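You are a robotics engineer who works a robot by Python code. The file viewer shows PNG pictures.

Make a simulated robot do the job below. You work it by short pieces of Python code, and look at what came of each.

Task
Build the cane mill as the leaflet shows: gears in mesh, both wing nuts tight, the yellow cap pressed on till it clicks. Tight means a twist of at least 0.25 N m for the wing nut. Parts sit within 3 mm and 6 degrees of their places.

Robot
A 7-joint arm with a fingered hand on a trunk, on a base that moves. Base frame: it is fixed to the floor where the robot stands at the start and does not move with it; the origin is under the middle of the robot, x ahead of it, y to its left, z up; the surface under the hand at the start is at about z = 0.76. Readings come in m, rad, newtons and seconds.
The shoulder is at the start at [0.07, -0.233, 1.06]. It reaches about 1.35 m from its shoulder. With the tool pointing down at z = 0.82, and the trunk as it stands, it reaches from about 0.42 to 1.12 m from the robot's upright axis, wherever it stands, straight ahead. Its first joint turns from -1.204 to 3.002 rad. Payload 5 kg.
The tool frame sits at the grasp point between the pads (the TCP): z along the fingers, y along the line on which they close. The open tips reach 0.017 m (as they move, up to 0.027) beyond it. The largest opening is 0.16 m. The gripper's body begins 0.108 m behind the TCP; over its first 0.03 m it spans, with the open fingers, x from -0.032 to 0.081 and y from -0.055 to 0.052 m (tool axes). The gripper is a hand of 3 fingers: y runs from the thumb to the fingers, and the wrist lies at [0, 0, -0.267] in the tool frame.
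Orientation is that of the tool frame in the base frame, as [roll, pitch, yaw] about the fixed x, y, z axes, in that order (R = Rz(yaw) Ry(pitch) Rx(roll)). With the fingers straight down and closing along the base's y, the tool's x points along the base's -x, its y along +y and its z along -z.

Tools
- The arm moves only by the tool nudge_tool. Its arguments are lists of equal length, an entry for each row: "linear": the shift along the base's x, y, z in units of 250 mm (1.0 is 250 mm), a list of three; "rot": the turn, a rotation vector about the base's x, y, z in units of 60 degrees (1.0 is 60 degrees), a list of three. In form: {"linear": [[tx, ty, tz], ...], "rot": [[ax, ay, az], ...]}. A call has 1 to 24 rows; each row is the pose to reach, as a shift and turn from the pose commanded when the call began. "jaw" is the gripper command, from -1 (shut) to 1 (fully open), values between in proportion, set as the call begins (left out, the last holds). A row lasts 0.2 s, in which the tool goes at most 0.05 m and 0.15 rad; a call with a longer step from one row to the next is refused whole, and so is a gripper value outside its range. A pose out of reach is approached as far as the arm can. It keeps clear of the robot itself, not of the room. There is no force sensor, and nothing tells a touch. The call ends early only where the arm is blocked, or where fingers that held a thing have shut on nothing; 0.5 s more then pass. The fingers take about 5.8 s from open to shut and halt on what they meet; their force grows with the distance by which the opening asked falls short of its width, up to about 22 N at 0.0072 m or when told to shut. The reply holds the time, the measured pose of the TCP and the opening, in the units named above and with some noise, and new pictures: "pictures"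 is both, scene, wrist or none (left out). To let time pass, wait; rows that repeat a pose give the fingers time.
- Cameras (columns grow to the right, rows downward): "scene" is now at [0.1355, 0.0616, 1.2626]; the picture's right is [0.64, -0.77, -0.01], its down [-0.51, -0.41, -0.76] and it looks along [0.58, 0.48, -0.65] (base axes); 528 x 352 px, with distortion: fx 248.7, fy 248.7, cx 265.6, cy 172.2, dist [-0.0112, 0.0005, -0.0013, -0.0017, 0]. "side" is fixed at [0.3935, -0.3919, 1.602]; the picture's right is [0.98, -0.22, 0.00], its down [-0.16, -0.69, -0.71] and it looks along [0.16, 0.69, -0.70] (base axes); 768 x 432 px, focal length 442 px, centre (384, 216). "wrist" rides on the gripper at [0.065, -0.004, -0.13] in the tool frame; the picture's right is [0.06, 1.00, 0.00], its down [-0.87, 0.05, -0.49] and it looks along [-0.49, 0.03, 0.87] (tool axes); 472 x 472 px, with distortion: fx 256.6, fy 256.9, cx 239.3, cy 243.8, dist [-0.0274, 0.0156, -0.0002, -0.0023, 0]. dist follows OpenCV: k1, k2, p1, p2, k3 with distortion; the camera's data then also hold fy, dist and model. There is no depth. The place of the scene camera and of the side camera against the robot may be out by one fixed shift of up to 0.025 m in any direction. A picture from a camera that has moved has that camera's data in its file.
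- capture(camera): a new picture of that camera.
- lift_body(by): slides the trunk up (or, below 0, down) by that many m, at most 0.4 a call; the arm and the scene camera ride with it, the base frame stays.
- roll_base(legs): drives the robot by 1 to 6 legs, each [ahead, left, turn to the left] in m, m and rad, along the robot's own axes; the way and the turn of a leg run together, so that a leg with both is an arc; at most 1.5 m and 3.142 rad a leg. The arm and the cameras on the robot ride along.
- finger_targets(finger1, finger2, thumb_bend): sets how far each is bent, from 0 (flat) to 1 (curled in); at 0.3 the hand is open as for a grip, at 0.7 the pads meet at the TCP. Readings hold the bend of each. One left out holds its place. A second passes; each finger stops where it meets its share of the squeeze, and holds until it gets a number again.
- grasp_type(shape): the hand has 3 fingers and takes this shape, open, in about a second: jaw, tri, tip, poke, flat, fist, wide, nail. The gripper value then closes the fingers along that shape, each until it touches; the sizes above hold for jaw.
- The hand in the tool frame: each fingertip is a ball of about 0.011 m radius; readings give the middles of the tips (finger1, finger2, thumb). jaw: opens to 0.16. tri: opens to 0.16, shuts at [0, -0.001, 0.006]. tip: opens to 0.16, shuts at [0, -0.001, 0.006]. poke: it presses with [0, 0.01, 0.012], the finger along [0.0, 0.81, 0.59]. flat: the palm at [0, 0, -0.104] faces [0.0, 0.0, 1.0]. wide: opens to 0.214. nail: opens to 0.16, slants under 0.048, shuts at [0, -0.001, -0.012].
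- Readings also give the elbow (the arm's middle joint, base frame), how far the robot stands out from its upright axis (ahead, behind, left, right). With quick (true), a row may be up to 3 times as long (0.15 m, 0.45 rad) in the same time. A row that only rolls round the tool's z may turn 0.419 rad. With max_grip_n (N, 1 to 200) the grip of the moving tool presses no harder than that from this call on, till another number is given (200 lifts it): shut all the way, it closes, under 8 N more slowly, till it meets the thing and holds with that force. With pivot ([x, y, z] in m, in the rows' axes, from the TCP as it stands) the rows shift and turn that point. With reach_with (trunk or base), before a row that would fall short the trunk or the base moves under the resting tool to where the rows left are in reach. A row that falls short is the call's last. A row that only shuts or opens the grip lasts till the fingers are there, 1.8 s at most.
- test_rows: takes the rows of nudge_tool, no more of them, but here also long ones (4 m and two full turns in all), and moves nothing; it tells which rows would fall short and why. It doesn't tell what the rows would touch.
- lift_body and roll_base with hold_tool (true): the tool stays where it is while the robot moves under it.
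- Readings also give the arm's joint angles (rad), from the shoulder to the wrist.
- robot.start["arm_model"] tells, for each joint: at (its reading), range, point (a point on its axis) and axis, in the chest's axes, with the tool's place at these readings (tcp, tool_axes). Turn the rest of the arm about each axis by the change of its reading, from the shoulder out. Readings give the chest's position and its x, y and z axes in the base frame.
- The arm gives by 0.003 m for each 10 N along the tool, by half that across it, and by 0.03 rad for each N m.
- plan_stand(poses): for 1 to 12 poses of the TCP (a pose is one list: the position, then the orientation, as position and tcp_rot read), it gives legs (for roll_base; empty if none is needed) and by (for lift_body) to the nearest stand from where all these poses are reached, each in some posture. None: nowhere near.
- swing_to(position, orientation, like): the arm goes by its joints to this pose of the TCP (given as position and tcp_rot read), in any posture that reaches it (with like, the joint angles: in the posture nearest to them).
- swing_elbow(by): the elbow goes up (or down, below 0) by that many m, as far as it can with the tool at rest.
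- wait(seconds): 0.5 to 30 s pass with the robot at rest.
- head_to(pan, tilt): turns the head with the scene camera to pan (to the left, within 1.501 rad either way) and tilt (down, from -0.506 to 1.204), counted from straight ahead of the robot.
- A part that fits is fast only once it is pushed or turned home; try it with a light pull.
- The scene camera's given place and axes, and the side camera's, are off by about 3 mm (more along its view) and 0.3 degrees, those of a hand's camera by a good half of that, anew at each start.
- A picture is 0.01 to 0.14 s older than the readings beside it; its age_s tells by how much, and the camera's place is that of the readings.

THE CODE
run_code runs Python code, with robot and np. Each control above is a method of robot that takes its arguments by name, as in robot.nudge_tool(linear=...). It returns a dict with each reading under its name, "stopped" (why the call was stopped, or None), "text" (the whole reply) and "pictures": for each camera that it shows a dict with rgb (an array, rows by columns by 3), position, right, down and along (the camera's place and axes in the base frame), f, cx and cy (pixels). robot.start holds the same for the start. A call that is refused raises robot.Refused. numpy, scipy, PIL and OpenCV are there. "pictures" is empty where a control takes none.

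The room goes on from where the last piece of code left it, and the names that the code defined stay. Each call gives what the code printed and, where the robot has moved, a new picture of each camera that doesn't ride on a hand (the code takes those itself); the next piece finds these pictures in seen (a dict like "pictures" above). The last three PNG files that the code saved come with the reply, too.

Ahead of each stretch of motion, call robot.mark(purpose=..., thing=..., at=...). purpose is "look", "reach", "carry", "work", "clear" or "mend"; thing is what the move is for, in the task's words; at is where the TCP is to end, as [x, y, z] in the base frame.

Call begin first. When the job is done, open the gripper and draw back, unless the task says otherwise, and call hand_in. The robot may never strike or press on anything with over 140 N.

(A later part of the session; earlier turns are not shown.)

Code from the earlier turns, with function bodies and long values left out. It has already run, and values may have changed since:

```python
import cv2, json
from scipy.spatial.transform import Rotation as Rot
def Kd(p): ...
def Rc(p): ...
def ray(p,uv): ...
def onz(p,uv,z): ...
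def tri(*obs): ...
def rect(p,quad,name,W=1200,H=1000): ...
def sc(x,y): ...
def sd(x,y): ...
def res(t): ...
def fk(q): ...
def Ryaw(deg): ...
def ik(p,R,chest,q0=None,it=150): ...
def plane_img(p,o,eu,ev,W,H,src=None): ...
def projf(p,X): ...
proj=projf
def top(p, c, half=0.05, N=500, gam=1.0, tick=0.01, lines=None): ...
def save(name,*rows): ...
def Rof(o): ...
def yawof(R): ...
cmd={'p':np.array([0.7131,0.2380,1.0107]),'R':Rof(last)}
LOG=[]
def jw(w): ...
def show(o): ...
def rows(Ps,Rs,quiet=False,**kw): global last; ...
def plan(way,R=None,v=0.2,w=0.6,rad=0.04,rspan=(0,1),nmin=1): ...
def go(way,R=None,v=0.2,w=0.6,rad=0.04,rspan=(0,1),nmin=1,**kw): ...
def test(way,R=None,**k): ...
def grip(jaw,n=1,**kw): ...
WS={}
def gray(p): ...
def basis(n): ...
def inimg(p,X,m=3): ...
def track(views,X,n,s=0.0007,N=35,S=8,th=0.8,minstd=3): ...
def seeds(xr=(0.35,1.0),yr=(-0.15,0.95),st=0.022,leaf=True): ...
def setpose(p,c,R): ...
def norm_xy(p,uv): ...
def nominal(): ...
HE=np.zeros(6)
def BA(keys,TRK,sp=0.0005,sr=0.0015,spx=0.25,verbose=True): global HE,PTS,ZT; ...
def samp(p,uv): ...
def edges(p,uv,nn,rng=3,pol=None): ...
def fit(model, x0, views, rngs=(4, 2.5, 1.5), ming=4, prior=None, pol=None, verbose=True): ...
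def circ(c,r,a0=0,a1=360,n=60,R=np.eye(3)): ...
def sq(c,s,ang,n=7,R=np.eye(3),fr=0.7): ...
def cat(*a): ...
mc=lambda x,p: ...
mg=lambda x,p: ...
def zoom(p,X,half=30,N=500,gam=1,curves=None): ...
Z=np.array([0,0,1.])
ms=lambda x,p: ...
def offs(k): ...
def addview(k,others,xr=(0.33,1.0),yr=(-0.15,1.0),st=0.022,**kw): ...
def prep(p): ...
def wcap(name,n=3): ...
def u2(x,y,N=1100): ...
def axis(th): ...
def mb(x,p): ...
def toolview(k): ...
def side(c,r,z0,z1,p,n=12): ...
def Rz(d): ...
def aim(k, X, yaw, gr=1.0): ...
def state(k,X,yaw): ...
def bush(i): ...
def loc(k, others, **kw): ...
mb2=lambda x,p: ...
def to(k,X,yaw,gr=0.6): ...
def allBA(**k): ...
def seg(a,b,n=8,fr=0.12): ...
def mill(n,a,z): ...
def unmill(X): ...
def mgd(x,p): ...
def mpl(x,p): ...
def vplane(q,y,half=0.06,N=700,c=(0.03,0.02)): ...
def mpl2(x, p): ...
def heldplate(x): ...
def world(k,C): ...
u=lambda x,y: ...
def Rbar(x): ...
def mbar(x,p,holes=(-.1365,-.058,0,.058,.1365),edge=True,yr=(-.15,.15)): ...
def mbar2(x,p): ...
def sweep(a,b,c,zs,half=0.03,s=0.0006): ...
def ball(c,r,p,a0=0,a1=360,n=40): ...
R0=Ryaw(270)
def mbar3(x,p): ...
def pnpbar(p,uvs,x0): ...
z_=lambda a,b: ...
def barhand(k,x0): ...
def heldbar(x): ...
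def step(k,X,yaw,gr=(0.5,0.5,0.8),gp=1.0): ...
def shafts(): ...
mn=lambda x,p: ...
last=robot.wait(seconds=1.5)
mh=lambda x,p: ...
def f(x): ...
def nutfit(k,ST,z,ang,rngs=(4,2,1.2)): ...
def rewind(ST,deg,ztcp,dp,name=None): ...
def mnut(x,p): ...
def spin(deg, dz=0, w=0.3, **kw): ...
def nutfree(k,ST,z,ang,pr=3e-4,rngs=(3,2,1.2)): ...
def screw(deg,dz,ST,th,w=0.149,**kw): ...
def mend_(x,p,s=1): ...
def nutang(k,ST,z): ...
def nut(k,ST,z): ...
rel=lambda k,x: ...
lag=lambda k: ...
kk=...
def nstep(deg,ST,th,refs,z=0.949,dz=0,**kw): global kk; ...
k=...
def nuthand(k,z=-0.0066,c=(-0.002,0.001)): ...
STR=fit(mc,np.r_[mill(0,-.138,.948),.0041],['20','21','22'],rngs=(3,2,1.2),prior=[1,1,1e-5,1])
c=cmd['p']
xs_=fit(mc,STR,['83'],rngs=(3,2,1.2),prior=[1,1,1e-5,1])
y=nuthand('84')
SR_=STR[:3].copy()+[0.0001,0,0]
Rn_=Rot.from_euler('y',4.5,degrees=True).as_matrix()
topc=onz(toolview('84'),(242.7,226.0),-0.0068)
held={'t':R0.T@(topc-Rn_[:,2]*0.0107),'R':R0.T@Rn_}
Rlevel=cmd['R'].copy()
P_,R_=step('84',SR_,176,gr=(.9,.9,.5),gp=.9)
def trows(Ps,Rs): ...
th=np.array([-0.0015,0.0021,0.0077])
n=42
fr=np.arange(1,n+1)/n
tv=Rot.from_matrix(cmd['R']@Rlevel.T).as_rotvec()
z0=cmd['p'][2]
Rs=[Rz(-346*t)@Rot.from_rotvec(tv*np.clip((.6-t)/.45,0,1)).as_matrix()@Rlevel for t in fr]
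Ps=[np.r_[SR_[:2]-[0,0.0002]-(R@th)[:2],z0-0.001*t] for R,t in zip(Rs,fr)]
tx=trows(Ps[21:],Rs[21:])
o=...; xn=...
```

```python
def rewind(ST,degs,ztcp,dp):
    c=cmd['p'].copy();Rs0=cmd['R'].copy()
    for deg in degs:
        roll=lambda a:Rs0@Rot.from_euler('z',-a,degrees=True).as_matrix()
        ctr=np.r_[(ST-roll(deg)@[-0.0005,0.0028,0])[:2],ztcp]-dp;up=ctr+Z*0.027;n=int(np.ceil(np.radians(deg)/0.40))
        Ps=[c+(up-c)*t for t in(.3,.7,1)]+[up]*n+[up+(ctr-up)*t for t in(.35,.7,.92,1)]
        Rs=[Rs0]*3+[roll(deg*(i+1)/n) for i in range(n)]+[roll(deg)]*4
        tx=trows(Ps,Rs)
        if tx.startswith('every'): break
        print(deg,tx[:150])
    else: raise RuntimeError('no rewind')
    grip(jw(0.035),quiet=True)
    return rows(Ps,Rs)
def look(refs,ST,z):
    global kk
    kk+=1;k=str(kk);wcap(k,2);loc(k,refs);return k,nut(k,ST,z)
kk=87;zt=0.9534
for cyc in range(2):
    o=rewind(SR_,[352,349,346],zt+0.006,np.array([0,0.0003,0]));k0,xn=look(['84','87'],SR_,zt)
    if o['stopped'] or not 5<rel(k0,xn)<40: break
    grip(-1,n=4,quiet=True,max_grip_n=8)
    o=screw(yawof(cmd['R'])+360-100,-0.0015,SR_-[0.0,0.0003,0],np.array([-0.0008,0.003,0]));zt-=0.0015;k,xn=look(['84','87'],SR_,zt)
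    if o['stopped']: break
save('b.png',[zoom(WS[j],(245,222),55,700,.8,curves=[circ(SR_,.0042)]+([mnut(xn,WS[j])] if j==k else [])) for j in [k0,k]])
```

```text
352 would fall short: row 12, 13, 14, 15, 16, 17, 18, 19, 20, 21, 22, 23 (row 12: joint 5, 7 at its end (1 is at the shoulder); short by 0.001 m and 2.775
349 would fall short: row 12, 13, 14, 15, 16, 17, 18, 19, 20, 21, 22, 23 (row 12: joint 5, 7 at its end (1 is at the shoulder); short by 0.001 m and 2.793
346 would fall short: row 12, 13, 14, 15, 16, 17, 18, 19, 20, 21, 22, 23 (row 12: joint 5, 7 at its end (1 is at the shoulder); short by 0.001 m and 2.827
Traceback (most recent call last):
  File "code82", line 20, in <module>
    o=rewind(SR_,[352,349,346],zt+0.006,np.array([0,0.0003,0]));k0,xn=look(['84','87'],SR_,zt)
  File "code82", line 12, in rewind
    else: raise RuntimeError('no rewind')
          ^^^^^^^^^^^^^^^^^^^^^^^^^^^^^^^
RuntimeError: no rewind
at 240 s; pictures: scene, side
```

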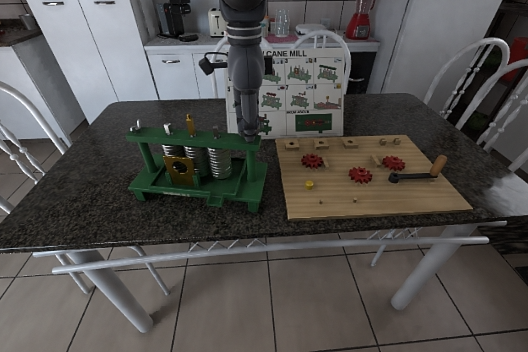

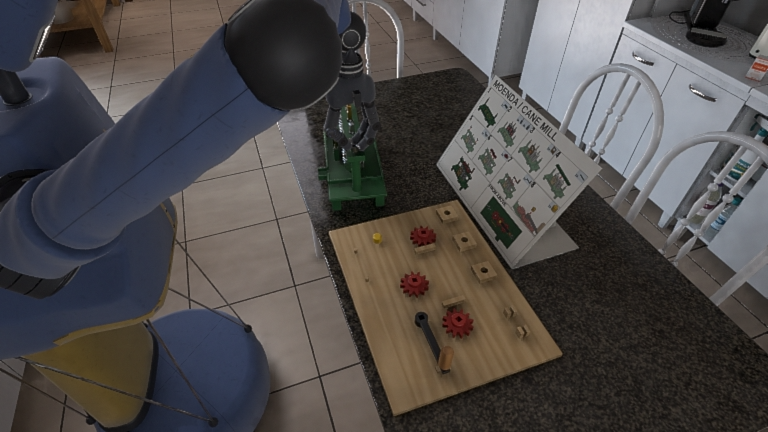

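```python
def rotrows(Rs):
    out=[];prev=np.zeros(3)
    for R in Rs:
        v=Rot.from_matrix(R@cmd['R'].T).as_rotvec();a=np.linalg.norm(v)
        if a>1e-6:
            v2=v*(1-2*np.pi/a)
            if np.linalg.norm(v2-prev)<np.linalg.norm(v-prev): v=v2
        out.append(list(v/np.radians(60)));prev=v
    return out
def trows(Ps,Rs): return robot.test_rows(linear=[list((p-cmd['p'])/0.25) for p in Ps],rot=rotrows(Rs))['text']
def rows(Ps,Rs,quiet=False,**kw):
    global last
    lin=[list((np.array(p)-cmd['p'])/0.25) for p in Ps]
    try: o=robot.nudge_tool(linear=lin,rot=rotrows(Rs),**kw)
    except robot.Refused as ex:
        print('refused',ex);o=robot.nudge_tool(linear=lin,rot=[list(Rot.from_matrix(R@cmd['R'].T).as_rotvec()/np.radians(60)) for R in Rs],**kw)
    cmd['p']=np.array(Ps[-1],float);cmd['R']=Rs[-1];last=o;LOG.append((dict(cmd),o))
    if not quiet or o['stopped']: show(o)
    if o['stopped']: print(o['text'])
    return o
for cyc in range(2):
    o=rewind(SR_,[352,349,346],zt+0.006,np.array([0,0.0003,0]));k0,xn=look(['84','87'],SR_,zt)
    if o['stopped'] or not 5<rel(k0,xn)<40: break
    grip(-1,n=4,quiet=True,max_grip_n=8)
    o=screw(yawof(cmd['R'])+360-100,-0.0015,SR_-[0.0,0.0003,0],np.array([-0.0008,0.003,0]));zt-=0.0015;k,xn=look(['84','87'],SR_,zt)
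    if o['stopped']: break
save('b.png',[zoom(WS[j],(245,222),55,700,.8,curves=[circ(SR_,.0042)]+([mnut(xn,WS[j])] if j==k else [])) for j in [k0,k]])
```

```text
t 246.5 stop None p [0.5148 0.4945 0.9615] err mm [0.2 1.  2.1] yaw 91.85 rerr deg [-0.27  0.06 -0.07] w 0.036
   tips [[0.0144, 0.028, 0.0054], [-0.0151, 0.028, 0.0061], [0.0002, -0.0286, 0.005]] bend [0.61, 0.61, 0.61] q [2.681, -0.003, -2.468, 1.951, -0.398, 0.775, -2.84]
tracks 88 96
loc 88 [-0.51 -0.11 -0.75  1.16  0.64  0.62] med px 0.032
88 nut off [0.04 0.04] top z 0.9536 angle 110.8 | hand yaw 91.92 lag 0.00 in hand [-0.7  3.6  6.5] dp [-0.7  0.5  0.7]
t 258.4 stop None p [0.5133 0.4946 0.9592] err mm [-1.   1.2  1.3] yaw 99.87 rerr deg [-0.12  0.47 -0.13] w 0.0102
   tips [[0.0153, 0.0126, 0.0059], [-0.015, 0.0183, 0.0058], [0.0004, -0.015, 0.0041]] bend [0.7, 0.66, 0.68] q [2.225, 0.265, -1.836, 1.89, -1.288, 0.572, 3.021]
tracks 89 132
loc 89 [ 0.19 -0.03  0.14 -0.53 -0.42 -0.1 ] med px 0.046
89 nut off [-0.01  0.01] top z 0.9520 angle 114.8 | hand yaw 99.84 lag -0.16 in hand [-1.8  4.   6.8] dp [-1.1  1.1  1. ]
t 265.5 stop None p [0.5151 0.4956 0.958 ] err mm [0.5 2.1 0.1] yaw 92.19 rerr deg [-0.01  0.17  0.19] w 0.0334
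   tips [[0.0145, 0.0269, 0.0057], [-0.0144, 0.0278, 0.0068], [-0.0001, -0.0297, 0.0053]] bend [0.61, 0.61, 0.62] q [2.669, 0.005, -2.456, 1.951, -0.417, 0.768, -2.852]
tracks 90 94
loc 90 [-0.46 -0.51 -0.11 -0.26  0.98  0.12] med px 0.021
90 nut off [-0.02  0.03] top z 0.9523 angle 114.5 | hand yaw 92.18 lag 0.18 in hand [-1.1  3.   5.4] dp [-0.2  0.9 -0.2]
t 277.3 stop None p [0.5133 0.4942 0.9573] err mm [-1.   0.8  0.9] yaw 100.04 rerr deg [ 0.29 -0.02  0.04] w 0.0096
   tips [[0.0156, 0.0113, 0.0059], [-0.0143, 0.0188, 0.0066], [0.0002, -0.0158, 0.0042]] bend [0.7, 0.66, 0.68] q [2.22, 0.272, -1.831, 1.901, -1.281, 0.559, 3.025]
tracks 91 122
loc 91 [-0.09  0.41 -0.06 -0.02  1.13  0.93] med px 0.045
91 nut off [-0.03 -0.01] top z 0.9506 angle 116.9 | hand yaw 100.13 lag 0.13 in hand [-1.9  3.6  6.1] dp [-0.9  1.2  0.4]
at 277 s; pictures: scene, side, b.png
```

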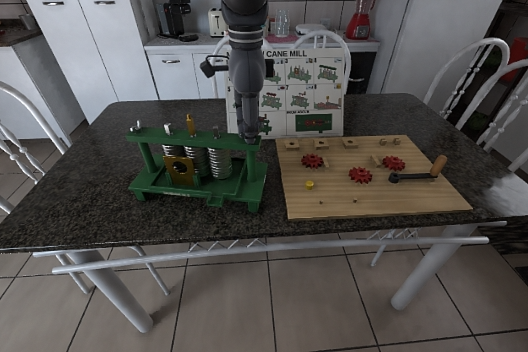

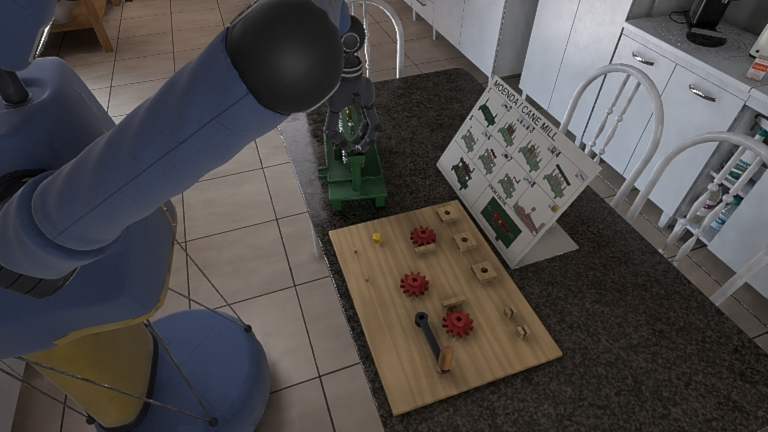

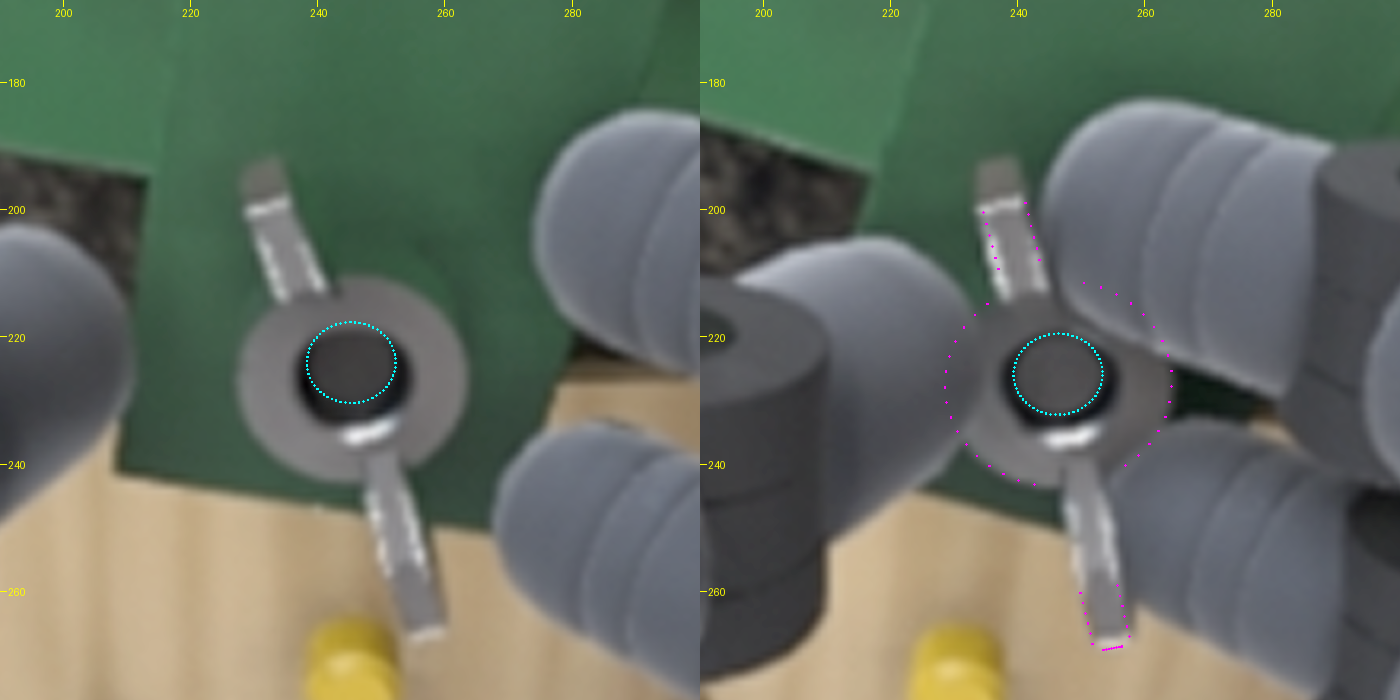

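```python
o=rewind(SR_,[350,346],0.9572,np.array([0,0.0005,0]));k0,xn=look(['84','90'],SR_,0.9506)
grip(-1,n=4,quiet=True,max_grip_n=8)
o=screw(yawof(cmd['R'])+360-102,-0.001,SR_-[0.0,0.0005,0],np.array([-0.001,0.0032,0]));k,xn=look(['91','90'],SR_,0.9492)
if not o['stopped'] and rel(k,xn)<30:
    o=rewind(SR_,[180+rel(k,xn)-33],0.9563,np.array([0,0.0003,0]));k0,xn=look(['86','22'],SR_,0.9492)
    grip(-1,n=4,quiet=True,max_grip_n=12)
    k,xn,o=nstep(56,SR_,np.array([-0.0012,0.0038,0]),['86','22',k0])
save('b.png',[zoom(WS[j],(245,222),55,700,.8,curves=[circ(SR_,.0042)]+([mnut(xn,WS[j])] if j==k else [])) for j in [k0,k]])
```

```text
t 283.7 stop None p [0.5143 0.4951 0.9583] err mm [-0.3  1.7  1.1] yaw 90.24 rerr deg [0.03 0.13 0.24] w 0.0349
   tips [[0.0155, 0.0286, 0.0065], [-0.015, 0.0279, 0.006], [0.0006, -0.0303, 0.0051]] bend [0.61, 0.61, 0.61] q [2.67, 0.005, -2.456, 1.955, -0.417, 0.763, -2.815]
tracks 92 119
loc 92 [-0.1  -0.47 -0.26 -0.61 -0.92 -0.78] med px 0.054
92 nut off [0.04 0.02] top z 0.9508 angle 116.7 | hand yaw 90.16 lag 0.16 in hand [-0.5  3.4  6.6] dp [-0.6  0.5  0.2]
t 295.1 stop None p [0.5116 0.4945 0.9561] err mm [-2.5  1.3 -0.1] yaw 102.10 rerr deg [0.24 0.43 0.1 ] w 0.0093
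   tips [[0.0153, 0.0106, 0.0065], [-0.0154, 0.0206, 0.0057], [-0.0005, -0.0126, 0.0048]] bend [0.7, 0.65, 0.69] q [2.238, 0.267, -1.857, 1.899, -1.257, 0.578, 2.991]
tracks 93 107
loc 93 [ 0.09  0.25  0.26  0.45 -0.03  1.33] med px 0.04
93 nut off [-0.1  -0.03] top z 0.9493 angle 119.9 | hand yaw 102.21 lag 0.21 in hand [-2.   5.1  7.6] dp [-2.2  0.9  0.7]
t 300.0 stop None p [0.521  0.4922 0.9562] err mm [ 0.8 -0.3 -0.1] yaw 266.89 rerr deg [ 0.01 -0.1   0.18] w 0.0356
   tips [[0.0152, 0.0283, 0.006], [-0.0144, 0.0273, 0.006], [-0.0006, -0.0294, 0.0049]] bend [0.61, 0.61, 0.61] q [2.459, 0.175, -2.157, 1.92, -0.888, 0.684, 0.208]
tracks 94 178
loc 94 [-0.38  0.16  0.4  -0.31  0.48 -0.68] med px 0.032
94 nut off [-0.21 -0.02] top z 0.9493 angle 300.3 | hand yaw 266.94 lag 0.23 in hand [-0.5  3.3  7.1] dp [0.3 0.3 0.2]
tracks 95 112
loc 95 [-0.4  -0.5  -0.38 -0.25 -0.05 -1.33] med px 0.058
95 nut off [-0.1   0.12] top z 0.9486 angle 237.1 | hand yaw 211.19 lag 0.48 in hand [-2.6  4.9  8.8] dp [-0.7 -1.2  1.1]
   rel 25.9 [[0.0152, 0.0079, 0.0032], [-0.0156, 0.0234, 0.0048], [0.0, -0.0138, 0.0039]] 1.136
at 304 s; pictures: scene, side, b.png
```

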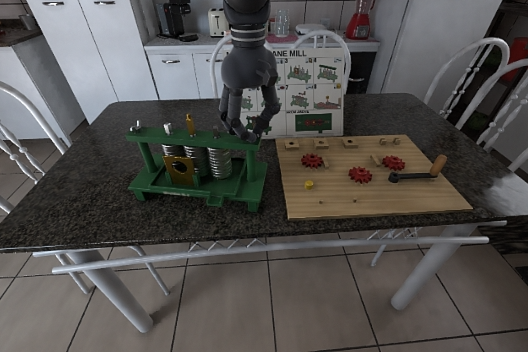

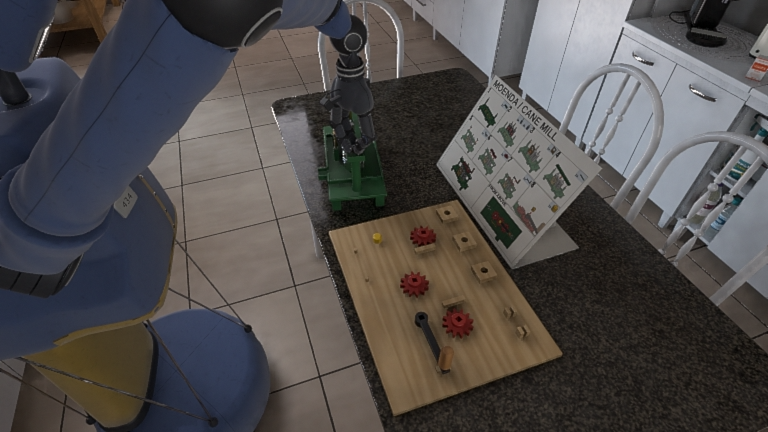

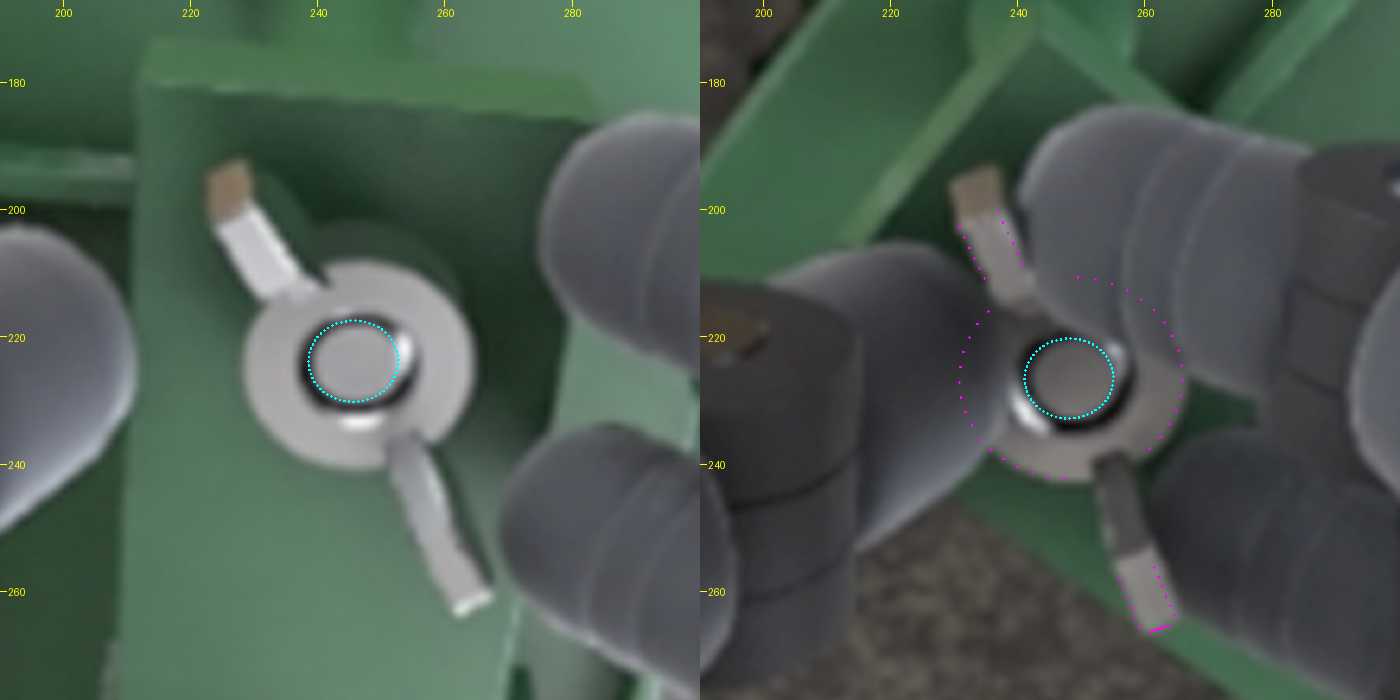

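```python
th=np.array([-0.0028,0.0047,0])
for d in [24,12,10,8,8,8,8]:
    kp=k;k,xn,o=nstep(d,SR_,th,['86','22','94','83'],z=.9487,max_grip_n=22)
    if o['stopped'] or lag(k)>1.45 or rel(k,xn)>46: break
save('b.png',[zoom(WS[j],(245,222),55,700,.8,curves=[circ(SR_,.0042)]+([mnut(xn,WS[j])] if j==k else [])) for j in [kp,k]])
```

```text
tracks 96 77
loc 96 [-0.72  0.2   0.75 -0.02 -0.53  1.24] med px 0.049
96 nut off [ 0.02 -0.04] top z 0.9483 angle 219.1 | hand yaw 187.61 lag 0.90 in hand [-3.3  4.8 10.7] dp [-0.5  0.1  2.7]
   rel 31.5 [[0.014, 0.0067, 0.0042], [-0.0149, 0.0231, 0.0057], [0.0, -0.0047, 0.0012]] 1.539
tracks 97 56
loc 97 [-0.39 -0.92 -0.17 -1.97  0.79 -0.48] med px 0.063
97 nut off [-0.    0.03] top z 0.9481 angle 210.6 | hand yaw 175.71 lag 1.00 in hand [-3.6  4.7 11.4] dp [-0.8  0.4  3.1]
   rel 34.9 [[0.0149, 0.0054, 0.0028], [-0.015, 0.0241, 0.0064], [0.0, -0.0047, 0.0012]] 1.74
tracks 98 40
loc 98 [-0.08 -0.23  0.18 -0.42 -0.94  1.19] med px 0.085
98 nut off [-0.    0.02] top z 0.9482 angle 202.9 | hand yaw 166.17 lag 1.46 in hand [-3.4  4.8 11.3] dp [-0.6  0.4  3.3]
   rel 36.8 [[0.015, 0.0034, 0.0025], [-0.0143, 0.0255, 0.0068], [0.0, -0.0047, 0.0012]] 1.902
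at 307 s; pictures: scene, side, b.png
```

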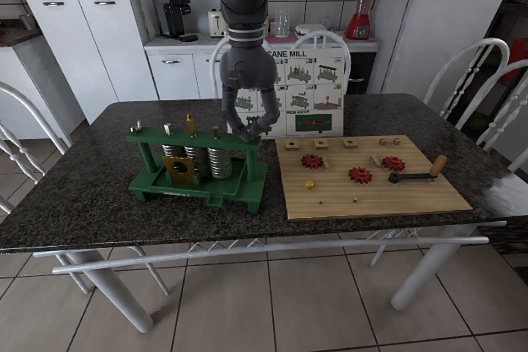

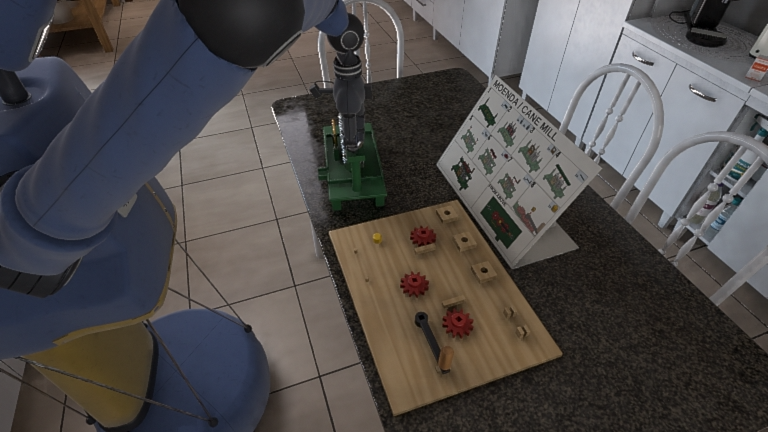

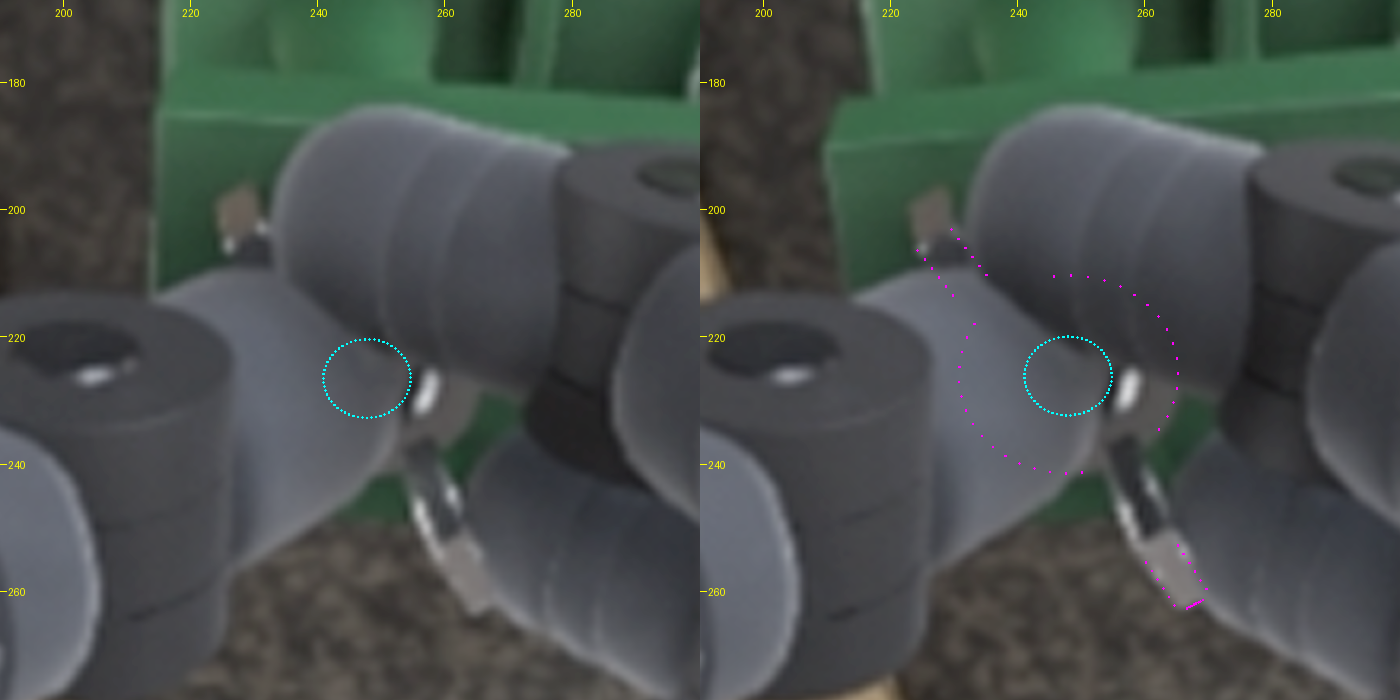

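```python
k,xn,o=nstep(6,SR_,th,['86','22','94','98'],z=.9487)
robot.mark(purpose='clear',thing='second wing nut',at=list(cmd['p']+Z*0.05))
grip(jw(0.043));k,xn=look(['98','94','22'],SR_,0.9488)
mgh=lambda x,p:cat(sq(x[:3],x[4],x[3],n=8),circ(x[:3],x[5],n=36))
GE={}
GE['A']=fit(mgh,[.6503,.3206,.7937,-.095,.0115,.0145],['2','3','4','6'],rngs=(3,2,1.2))
GE['B']=fit(mgh,np.r_[onz(WS['33'],u(200,278),.7937),-.07,.0115,.0145],['33','34','38','11'],rngs=(3,2,1.2))
GE['C']=fit(mgh,np.r_[onz(WS['17'],u2(1254-700,109,700),.7937),.436,.0115,.0145],['17','1','44','0'],rngs=(3,2,1.2))
for n in 'ABC': print(n,np.degrees(GE[n][3]))
def teeth(c,ang,ro=0.0325,w1=0.0017,w0=0.0036,ri=0.027,R=np.eye(3),n=3):
    o=[]
    for i in range(12):
        a=ang+i*np.pi/6;d=R@[np.cos(a),np.sin(a),0];t=R@[-np.sin(a),np.cos(a),0]
        for s in(-1,1): o.append(seg(c+d*ri+t*s*w0,c+d*ro+t*s*w1,n,.05))
    return cat(*o)
g=GE['B'];TT=fit(lambda x,p:teeth(np.r_[g[:2],x[0]],x[1],w1=x[2],w0=x[3]),[.7845,g[3],.0017,.0036],['33','34','38','11'],rngs=(3,2,1.2));print(np.degrees(TT[1]))
save('a.png',[zoom(WS[j],g[:3],65,500,.8,curves=[mgh(g,0),teeth(np.r_[g[:2],TT[0]],TT[1],w1=TT[2],w0=TT[3])]) for j in ['33','34','38']])
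save('b.png',[zoom(WS[k],(236,236),236,900,.8,curves=[mnut(xn,WS[k])])])
```

```text
tracks 99 187
loc 99 [-0.18 -0.43  0.28  0.24 -1.11  3.47] med px 0.14
99 nut off [0.   0.03] top z 0.9483 angle 197.6 | hand yaw 160.39 lag 1.68 in hand [-3.5  4.8 11.3] dp [-0.6  0.5  3.4]
   rel 37.2 [[0.015, 0.0034, 0.0025], [-0.0143, 0.0255, 0.0068], [0.0, -0.0047, 0.0012]] 2.0
t 309.3 stop None p [0.5117 0.4899 0.9563] err mm [-1.4  0.1  0. ] yaw 158.77 rerr deg [-0.13  0.1   0.06] w 0.0458
   tips [[0.0148, 0.0331, 0.0059], [-0.0156, 0.0342, 0.0053], [-0.0004, -0.0345, 0.0054]] bend [0.59, 0.58, 0.59] q [2.316, 0.244, -1.955, 1.913, -1.152, 0.613, 2.028]
tracks 100 178
loc 100 [ 0.49 -0.31  0.16  0.3   0.21  1.81] med px 0.151
100 nut off [0.02 0.09] top z 0.9481 angle 196.5 | hand yaw 158.87 lag 0.16 in hand [-3.2  5.2  8.3] dp [-0.6  0.1  0.1]
fit [0.65034, 0.32045, 0.79482, -0.10619, 0.0111, 0.01475] n [68, 68, 67, 68] med 0.12
fit [0.58998, 0.18504, 0.79431, -0.06954, 0.01129, 0.01516] n [65, 65, 58, 66] med 0.22
fit [0.65127, 0.06864, 0.79471, 0.43305, 0.01105, 0.01411] n [58, 59, 64, 51] med 0.17
A -6.0842545266220975
B -3.984394676951203
C 24.811886305109784
fit [0.7845, -0.07714, 0.00153, 0.00355] n [66, 69, 69, 70] med 0.22
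-4.419667278639037
at 309 s; pictures: scene, side, a.png, b.png
```

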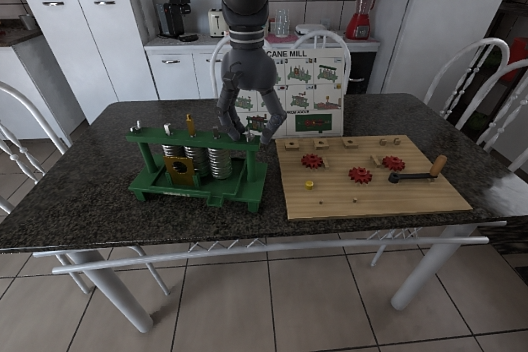

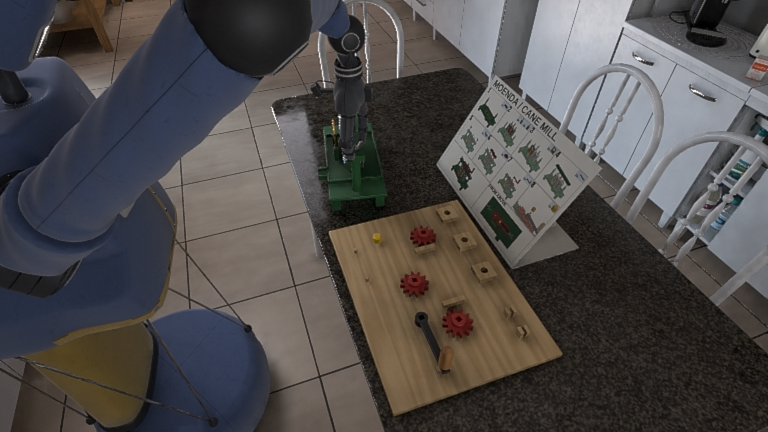

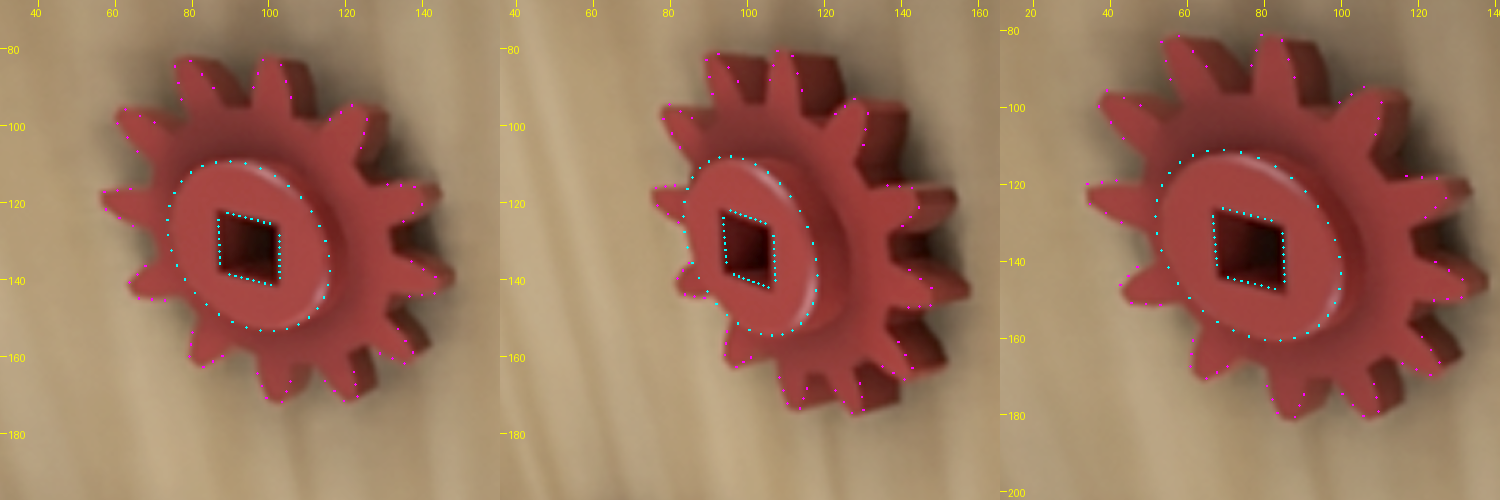

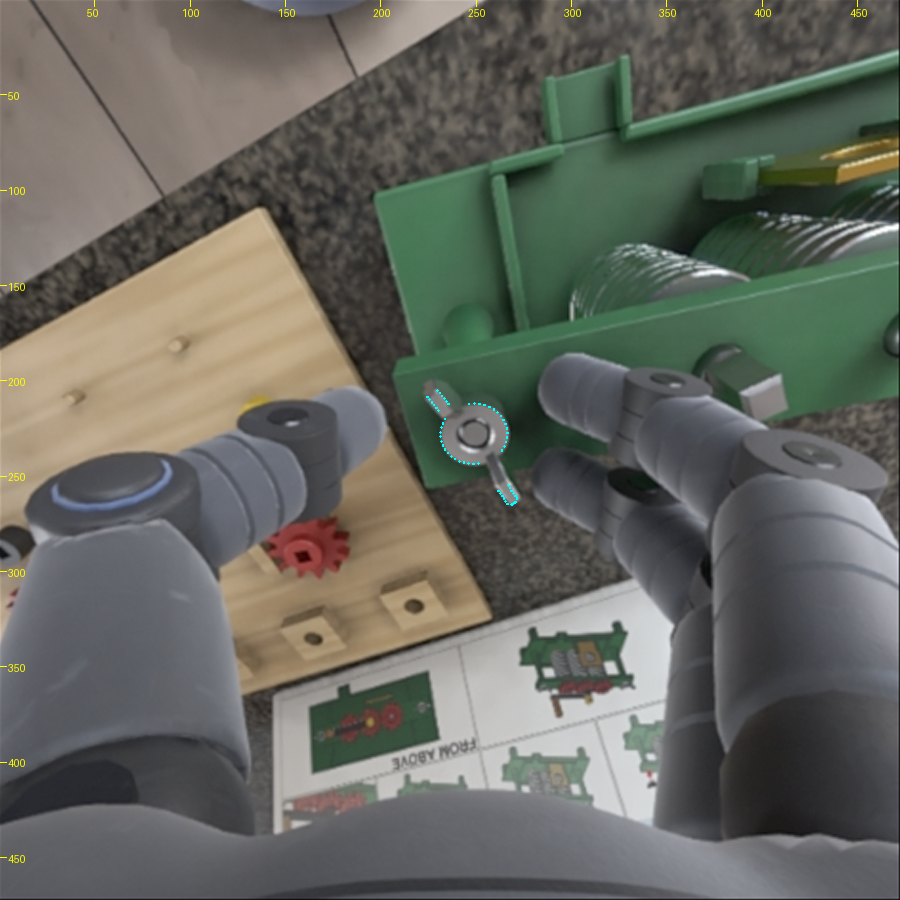

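```python
def Rtilt(x): return Rot.from_euler('xy',x[4:6]).as_matrix() if len(x)>4 else np.eye(3)
def mgear(x,p):
    R=Rtilt(x);c=x[:3];ct=c-R[:,2]*0.010
    X,T=teeth(ct,x[3],w1=.0015,w0=.0035,R=R)
    # keep the flanks that face away from the camera (clean outlines) and are not hidden by the hub
    nrm_=np.cross(T,R[:,2]);cen=np.repeat([ct+R@[np.cos(x[3]+i*np.pi/6),np.sin(x[3]+i*np.pi/6),0]*.029 for i in range(12)],6,0)
    return cat(sq(c,.0112,x[3],n=8,R=R),circ(c,.0147,n=36,R=R),(X,T))
def fingermask(p,grow=2):
    q=dict(p);tn,Rn=nominal();setpose(q,tn+HE[:3],Rot.from_rotvec(HE[3:]).as_matrix()@Rn);m=np.zeros((472,472),np.uint8)
    for t,r in zip(p['tips'],[.0115,.0115,.0125]):
        s=1 if t is not p['tips'][2] and abs(t[0])>.005 else -1
        for a in np.linspace(0,1,14):
            c=t+np.array([0,s*.030*a,-.050*a]);rr=r+.006*min(1,a*2.5)
            cv2.fillConvexPoly(m,proj(q,ball(c,rr,q)[0]).round().astype(np.int32),1)
    p['mask']=cv2.dilate(m,np.ones((2*grow+1,)*2,np.uint8))>0
def gearpick(n,yaw,way,refs,v=0.22):
    global kk
    g=GE[n];robot.mark(purpose='reach',thing='gear',at=[g[0],g[1],0.802])
    P_=np.r_[g[:2],0.828]-Ryaw(yaw)@[0,0.0024,0]-[0,0.001,0.0005]
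    go(way+[P_+Z*.04,P_],Rot.from_rotvec([-.002,0,0]).as_matrix()@Ryaw(yaw),v=v,w=0.65,rad=0.06,rspan=(.08,.92),jaw=jw(0.038));kk+=1;k=str(kk);wcap(k);loc(k,refs,st=0.018);fingermask(WS[k])
    x=fit(mgear,np.r_[g[:2],0.7947,g[3]],[k],rngs=(4,2,1.2),prior=[1,1,1e-6,1]);print('gear',x[:2]-g[:2],np.degrees(x[3]))
    save('a.png',[zoom(WS[k],(243,215),100,800,.8,curves=[mgear(x,0)])]);return k,x
k,xg=gearpick('A',279,[cmd['p']+Z*0.06,[0.60,0.38,0.99]],['2','3','6','11','22'])
```

```text
t 314.4 stop None p [0.6527 0.3206 0.8268] err mm [-0.   0.8 -0.7] yaw 279.10 rerr deg [ 0.25 -0.13  0.1 ] w 0.0389
   tips [[0.0148, 0.0291, 0.0066], [-0.0155, 0.0301, 0.0067], [0.0003, -0.0313, 0.0057]] bend [0.61, 0.6, 0.6] q [2.161, 0.408, -2.192, 1.768, -1.108, 0.452, -0.435]
tracks 101 56
loc 101 [-0.29 -0.19 -0.53 -0.25  0.16  2.23] med px 0.032
fit [0.65019, 0.32057, 0.7947, -0.11251] n [114] med 0.16
gear [-0.0001  0.0001] -6.446466352112906
at 314 s; pictures: scene, side, a.png
```

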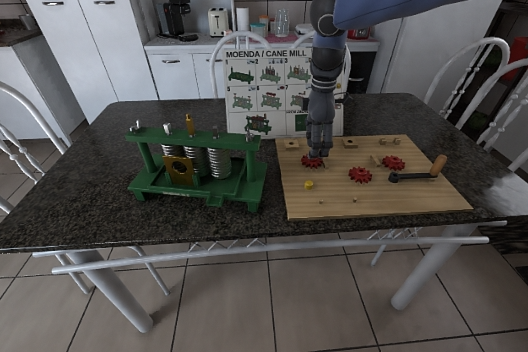

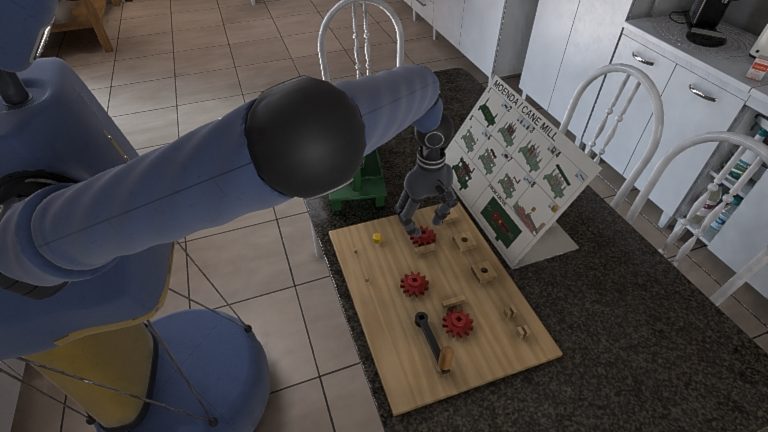

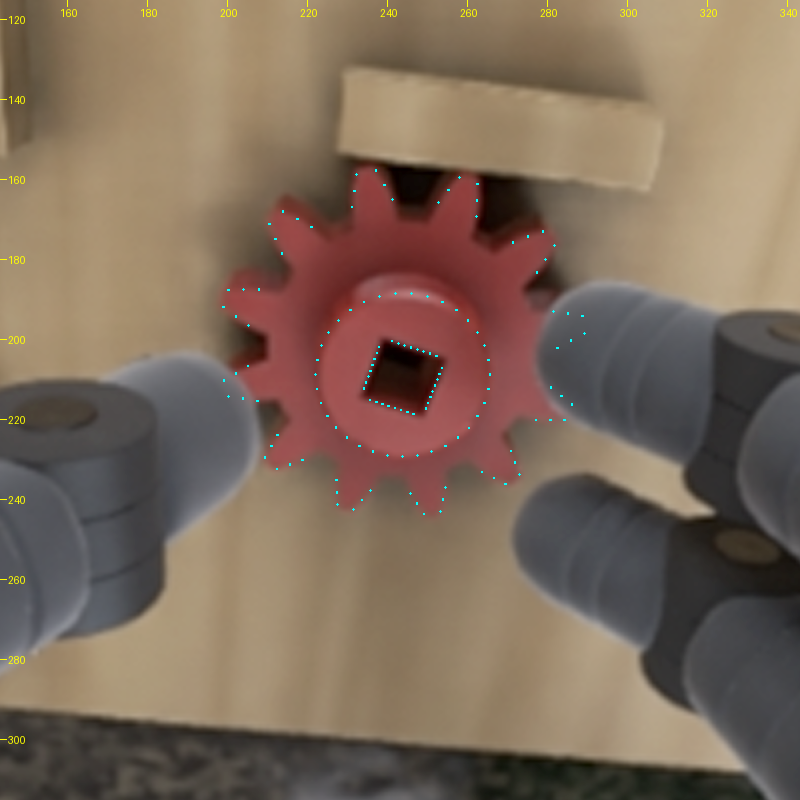

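```python
def newview(refs=None,**kw):
    global kk
    kk+=1;k=str(kk);wcap(k);fingermask(WS[k])
    if refs: loc(k,refs,**kw)
    return k
def gearhand(k,y0,rngs=(4,2,1.2)):
    y=fit(mgear,y0,[toolview(k)],rngs=rngs,verbose=False,prior=[1,1,3e-4,1,.02,.02]);print(k,'gear in hand',np.round(y[:3]*1e3,2),np.round(np.degrees(y[3:]),2));return y
def geargrab(k,xg):
    p=WS[k];dp,_=offs(k)
    go(np.r_[xg[:2],0.8030]-p['bR']@[0.0,0.0026,0]-dp,v=0.05,quiet=True,jaw=jw(0.033))
    grip(-1,n=4,max_grip_n=10,quiet=True)
    go(cmd['p']-Z*0.003,v=0.015);k1=newview()
    y=fit(mgear,[-0.0026,0,-0.007,xg[3]+np.radians(270-yawof(p['bR']))],[toolview(k1)],rngs=(5,3,2,1.2),prior=[1,1,1,1]);y=gearhand(k1,np.r_[y,0,0])
    go(cmd['p']+Z*0.03,v=0.04);k2=newview();y=gearhand(k2,y)
    save('a.png',[zoom(toolview(j),(245,222),75,700,.8,curves=[mgear(y,0)]) for j in (k1,k2)]);return y
yg=geargrab(k,xg)
ms2=lambda x,p:sq(x[:3],x[4],x[3],n=8,fr=.65)
SQM={}
SQM[1]=fit(ms2,np.r_[mill(0,.058,.9625),np.radians(-18),.009],['42','43','54','55','59','64'],rngs=(2.5,1.5,1));print(unmill(SQM[1][:3]),np.degrees(SQM[1][3]))
save('b.png',[zoom(WS[j],SQM[1][:3],20,400,.8,curves=[ms2(SQM[1],0)]) for j in ['42','43','54']],[zoom(WS[j],SQM[1][:3],20,400,.8,curves=[ms2(SQM[1],0)]) for j in ['55','59','77']])
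```

```text
t 317.8 stop None p [0.6526 0.3217 0.8051] err mm [-0.3  1.   3.8] yaw 279.10 rerr deg [ 0.27 -0.24  0.1 ] w 0.019
   tips [[0.0154, 0.0187, 0.006], [-0.0149, 0.0185, 0.0056], [0.0004, -0.0185, 0.0038]] bend [0.66, 0.67, 0.65] q [2.131, 0.408, -2.194, 1.77, -1.096, 0.421, -0.428]
fit [-0.00286, -0.00115, -0.00835, -0.26388] n [68] med 0.12
102 gear in hand [-2.84 -1.17 -8.35] [-15.07  -0.12   0.1 ]
t 319.2 stop stopped in row 5: the held thing left the tool; the commanded pose is now the measured one p [0.6529 0.3214 0.8311] err mm [ 0.   0.7 -0.2] yaw 279.10 rerr deg [ 0.14 -0.15  0.1 ] w 0.003
   tips [[0.015, 0.0121, 0.0074], [-0.0155, 0.0119, 0.007], [0.0003, -0.0129, 0.0047]] bend [0.69, 0.69, 0.69] q [2.166, 0.405, -2.194, 1.766, -1.108, 0.457, -0.433]
t: 319.2
position: [0.6529, 0.3214, 0.8311]
tcp_rot: [-3.139, 0.0, -1.412]
grip_width: 0.003
shape: jaw
bend: [0.69, 0.69, 0.69]
fingertips: [[0.015, 0.0121, 0.0074], [-0.0155, 0.0119, 0.007], [0.0003, -0.0129, 0.0047]]
joint angles: [2.166, 0.405, -2.194, 1.766, -1.108, 0.457, -0.433]
elbow: [0.3876, 0.004, 1.3375]
joints allow a turn about the tool's z of: [3.491, -2.618]
trunk travel left (down, up): [-0.451, 0.489]
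robot x, y, heading: [-0.1276, 0.4292, -0.002]
stands out: [0.853, 0.28, 0.28, 0.524]
chest position: [-0.1236, 0.4248, 1.0605]
chest axes: [[1.0, -0.0001, -0.0046], [0.0001, 1.0, 0.0028], [0.0046, -0.0028, 1.0]]
head pan, tilt: [0.049, 0.698]
stopped in row 5: the held thing left the tool; the commanded pose is now the measured one
103 gear in hand [-3.16 -1.43 -8.35] [-15.77  -0.14   0.09]
fit [0.53456, 0.68938, 0.96327, -0.3471, 0.00906] n [28, 21, 14, 23, 22, 24] med 0.15
[0.0015 0.0589 0.9633] -19.887490829295945
at 319 s; pictures: scene, side, a.png, b.png
```

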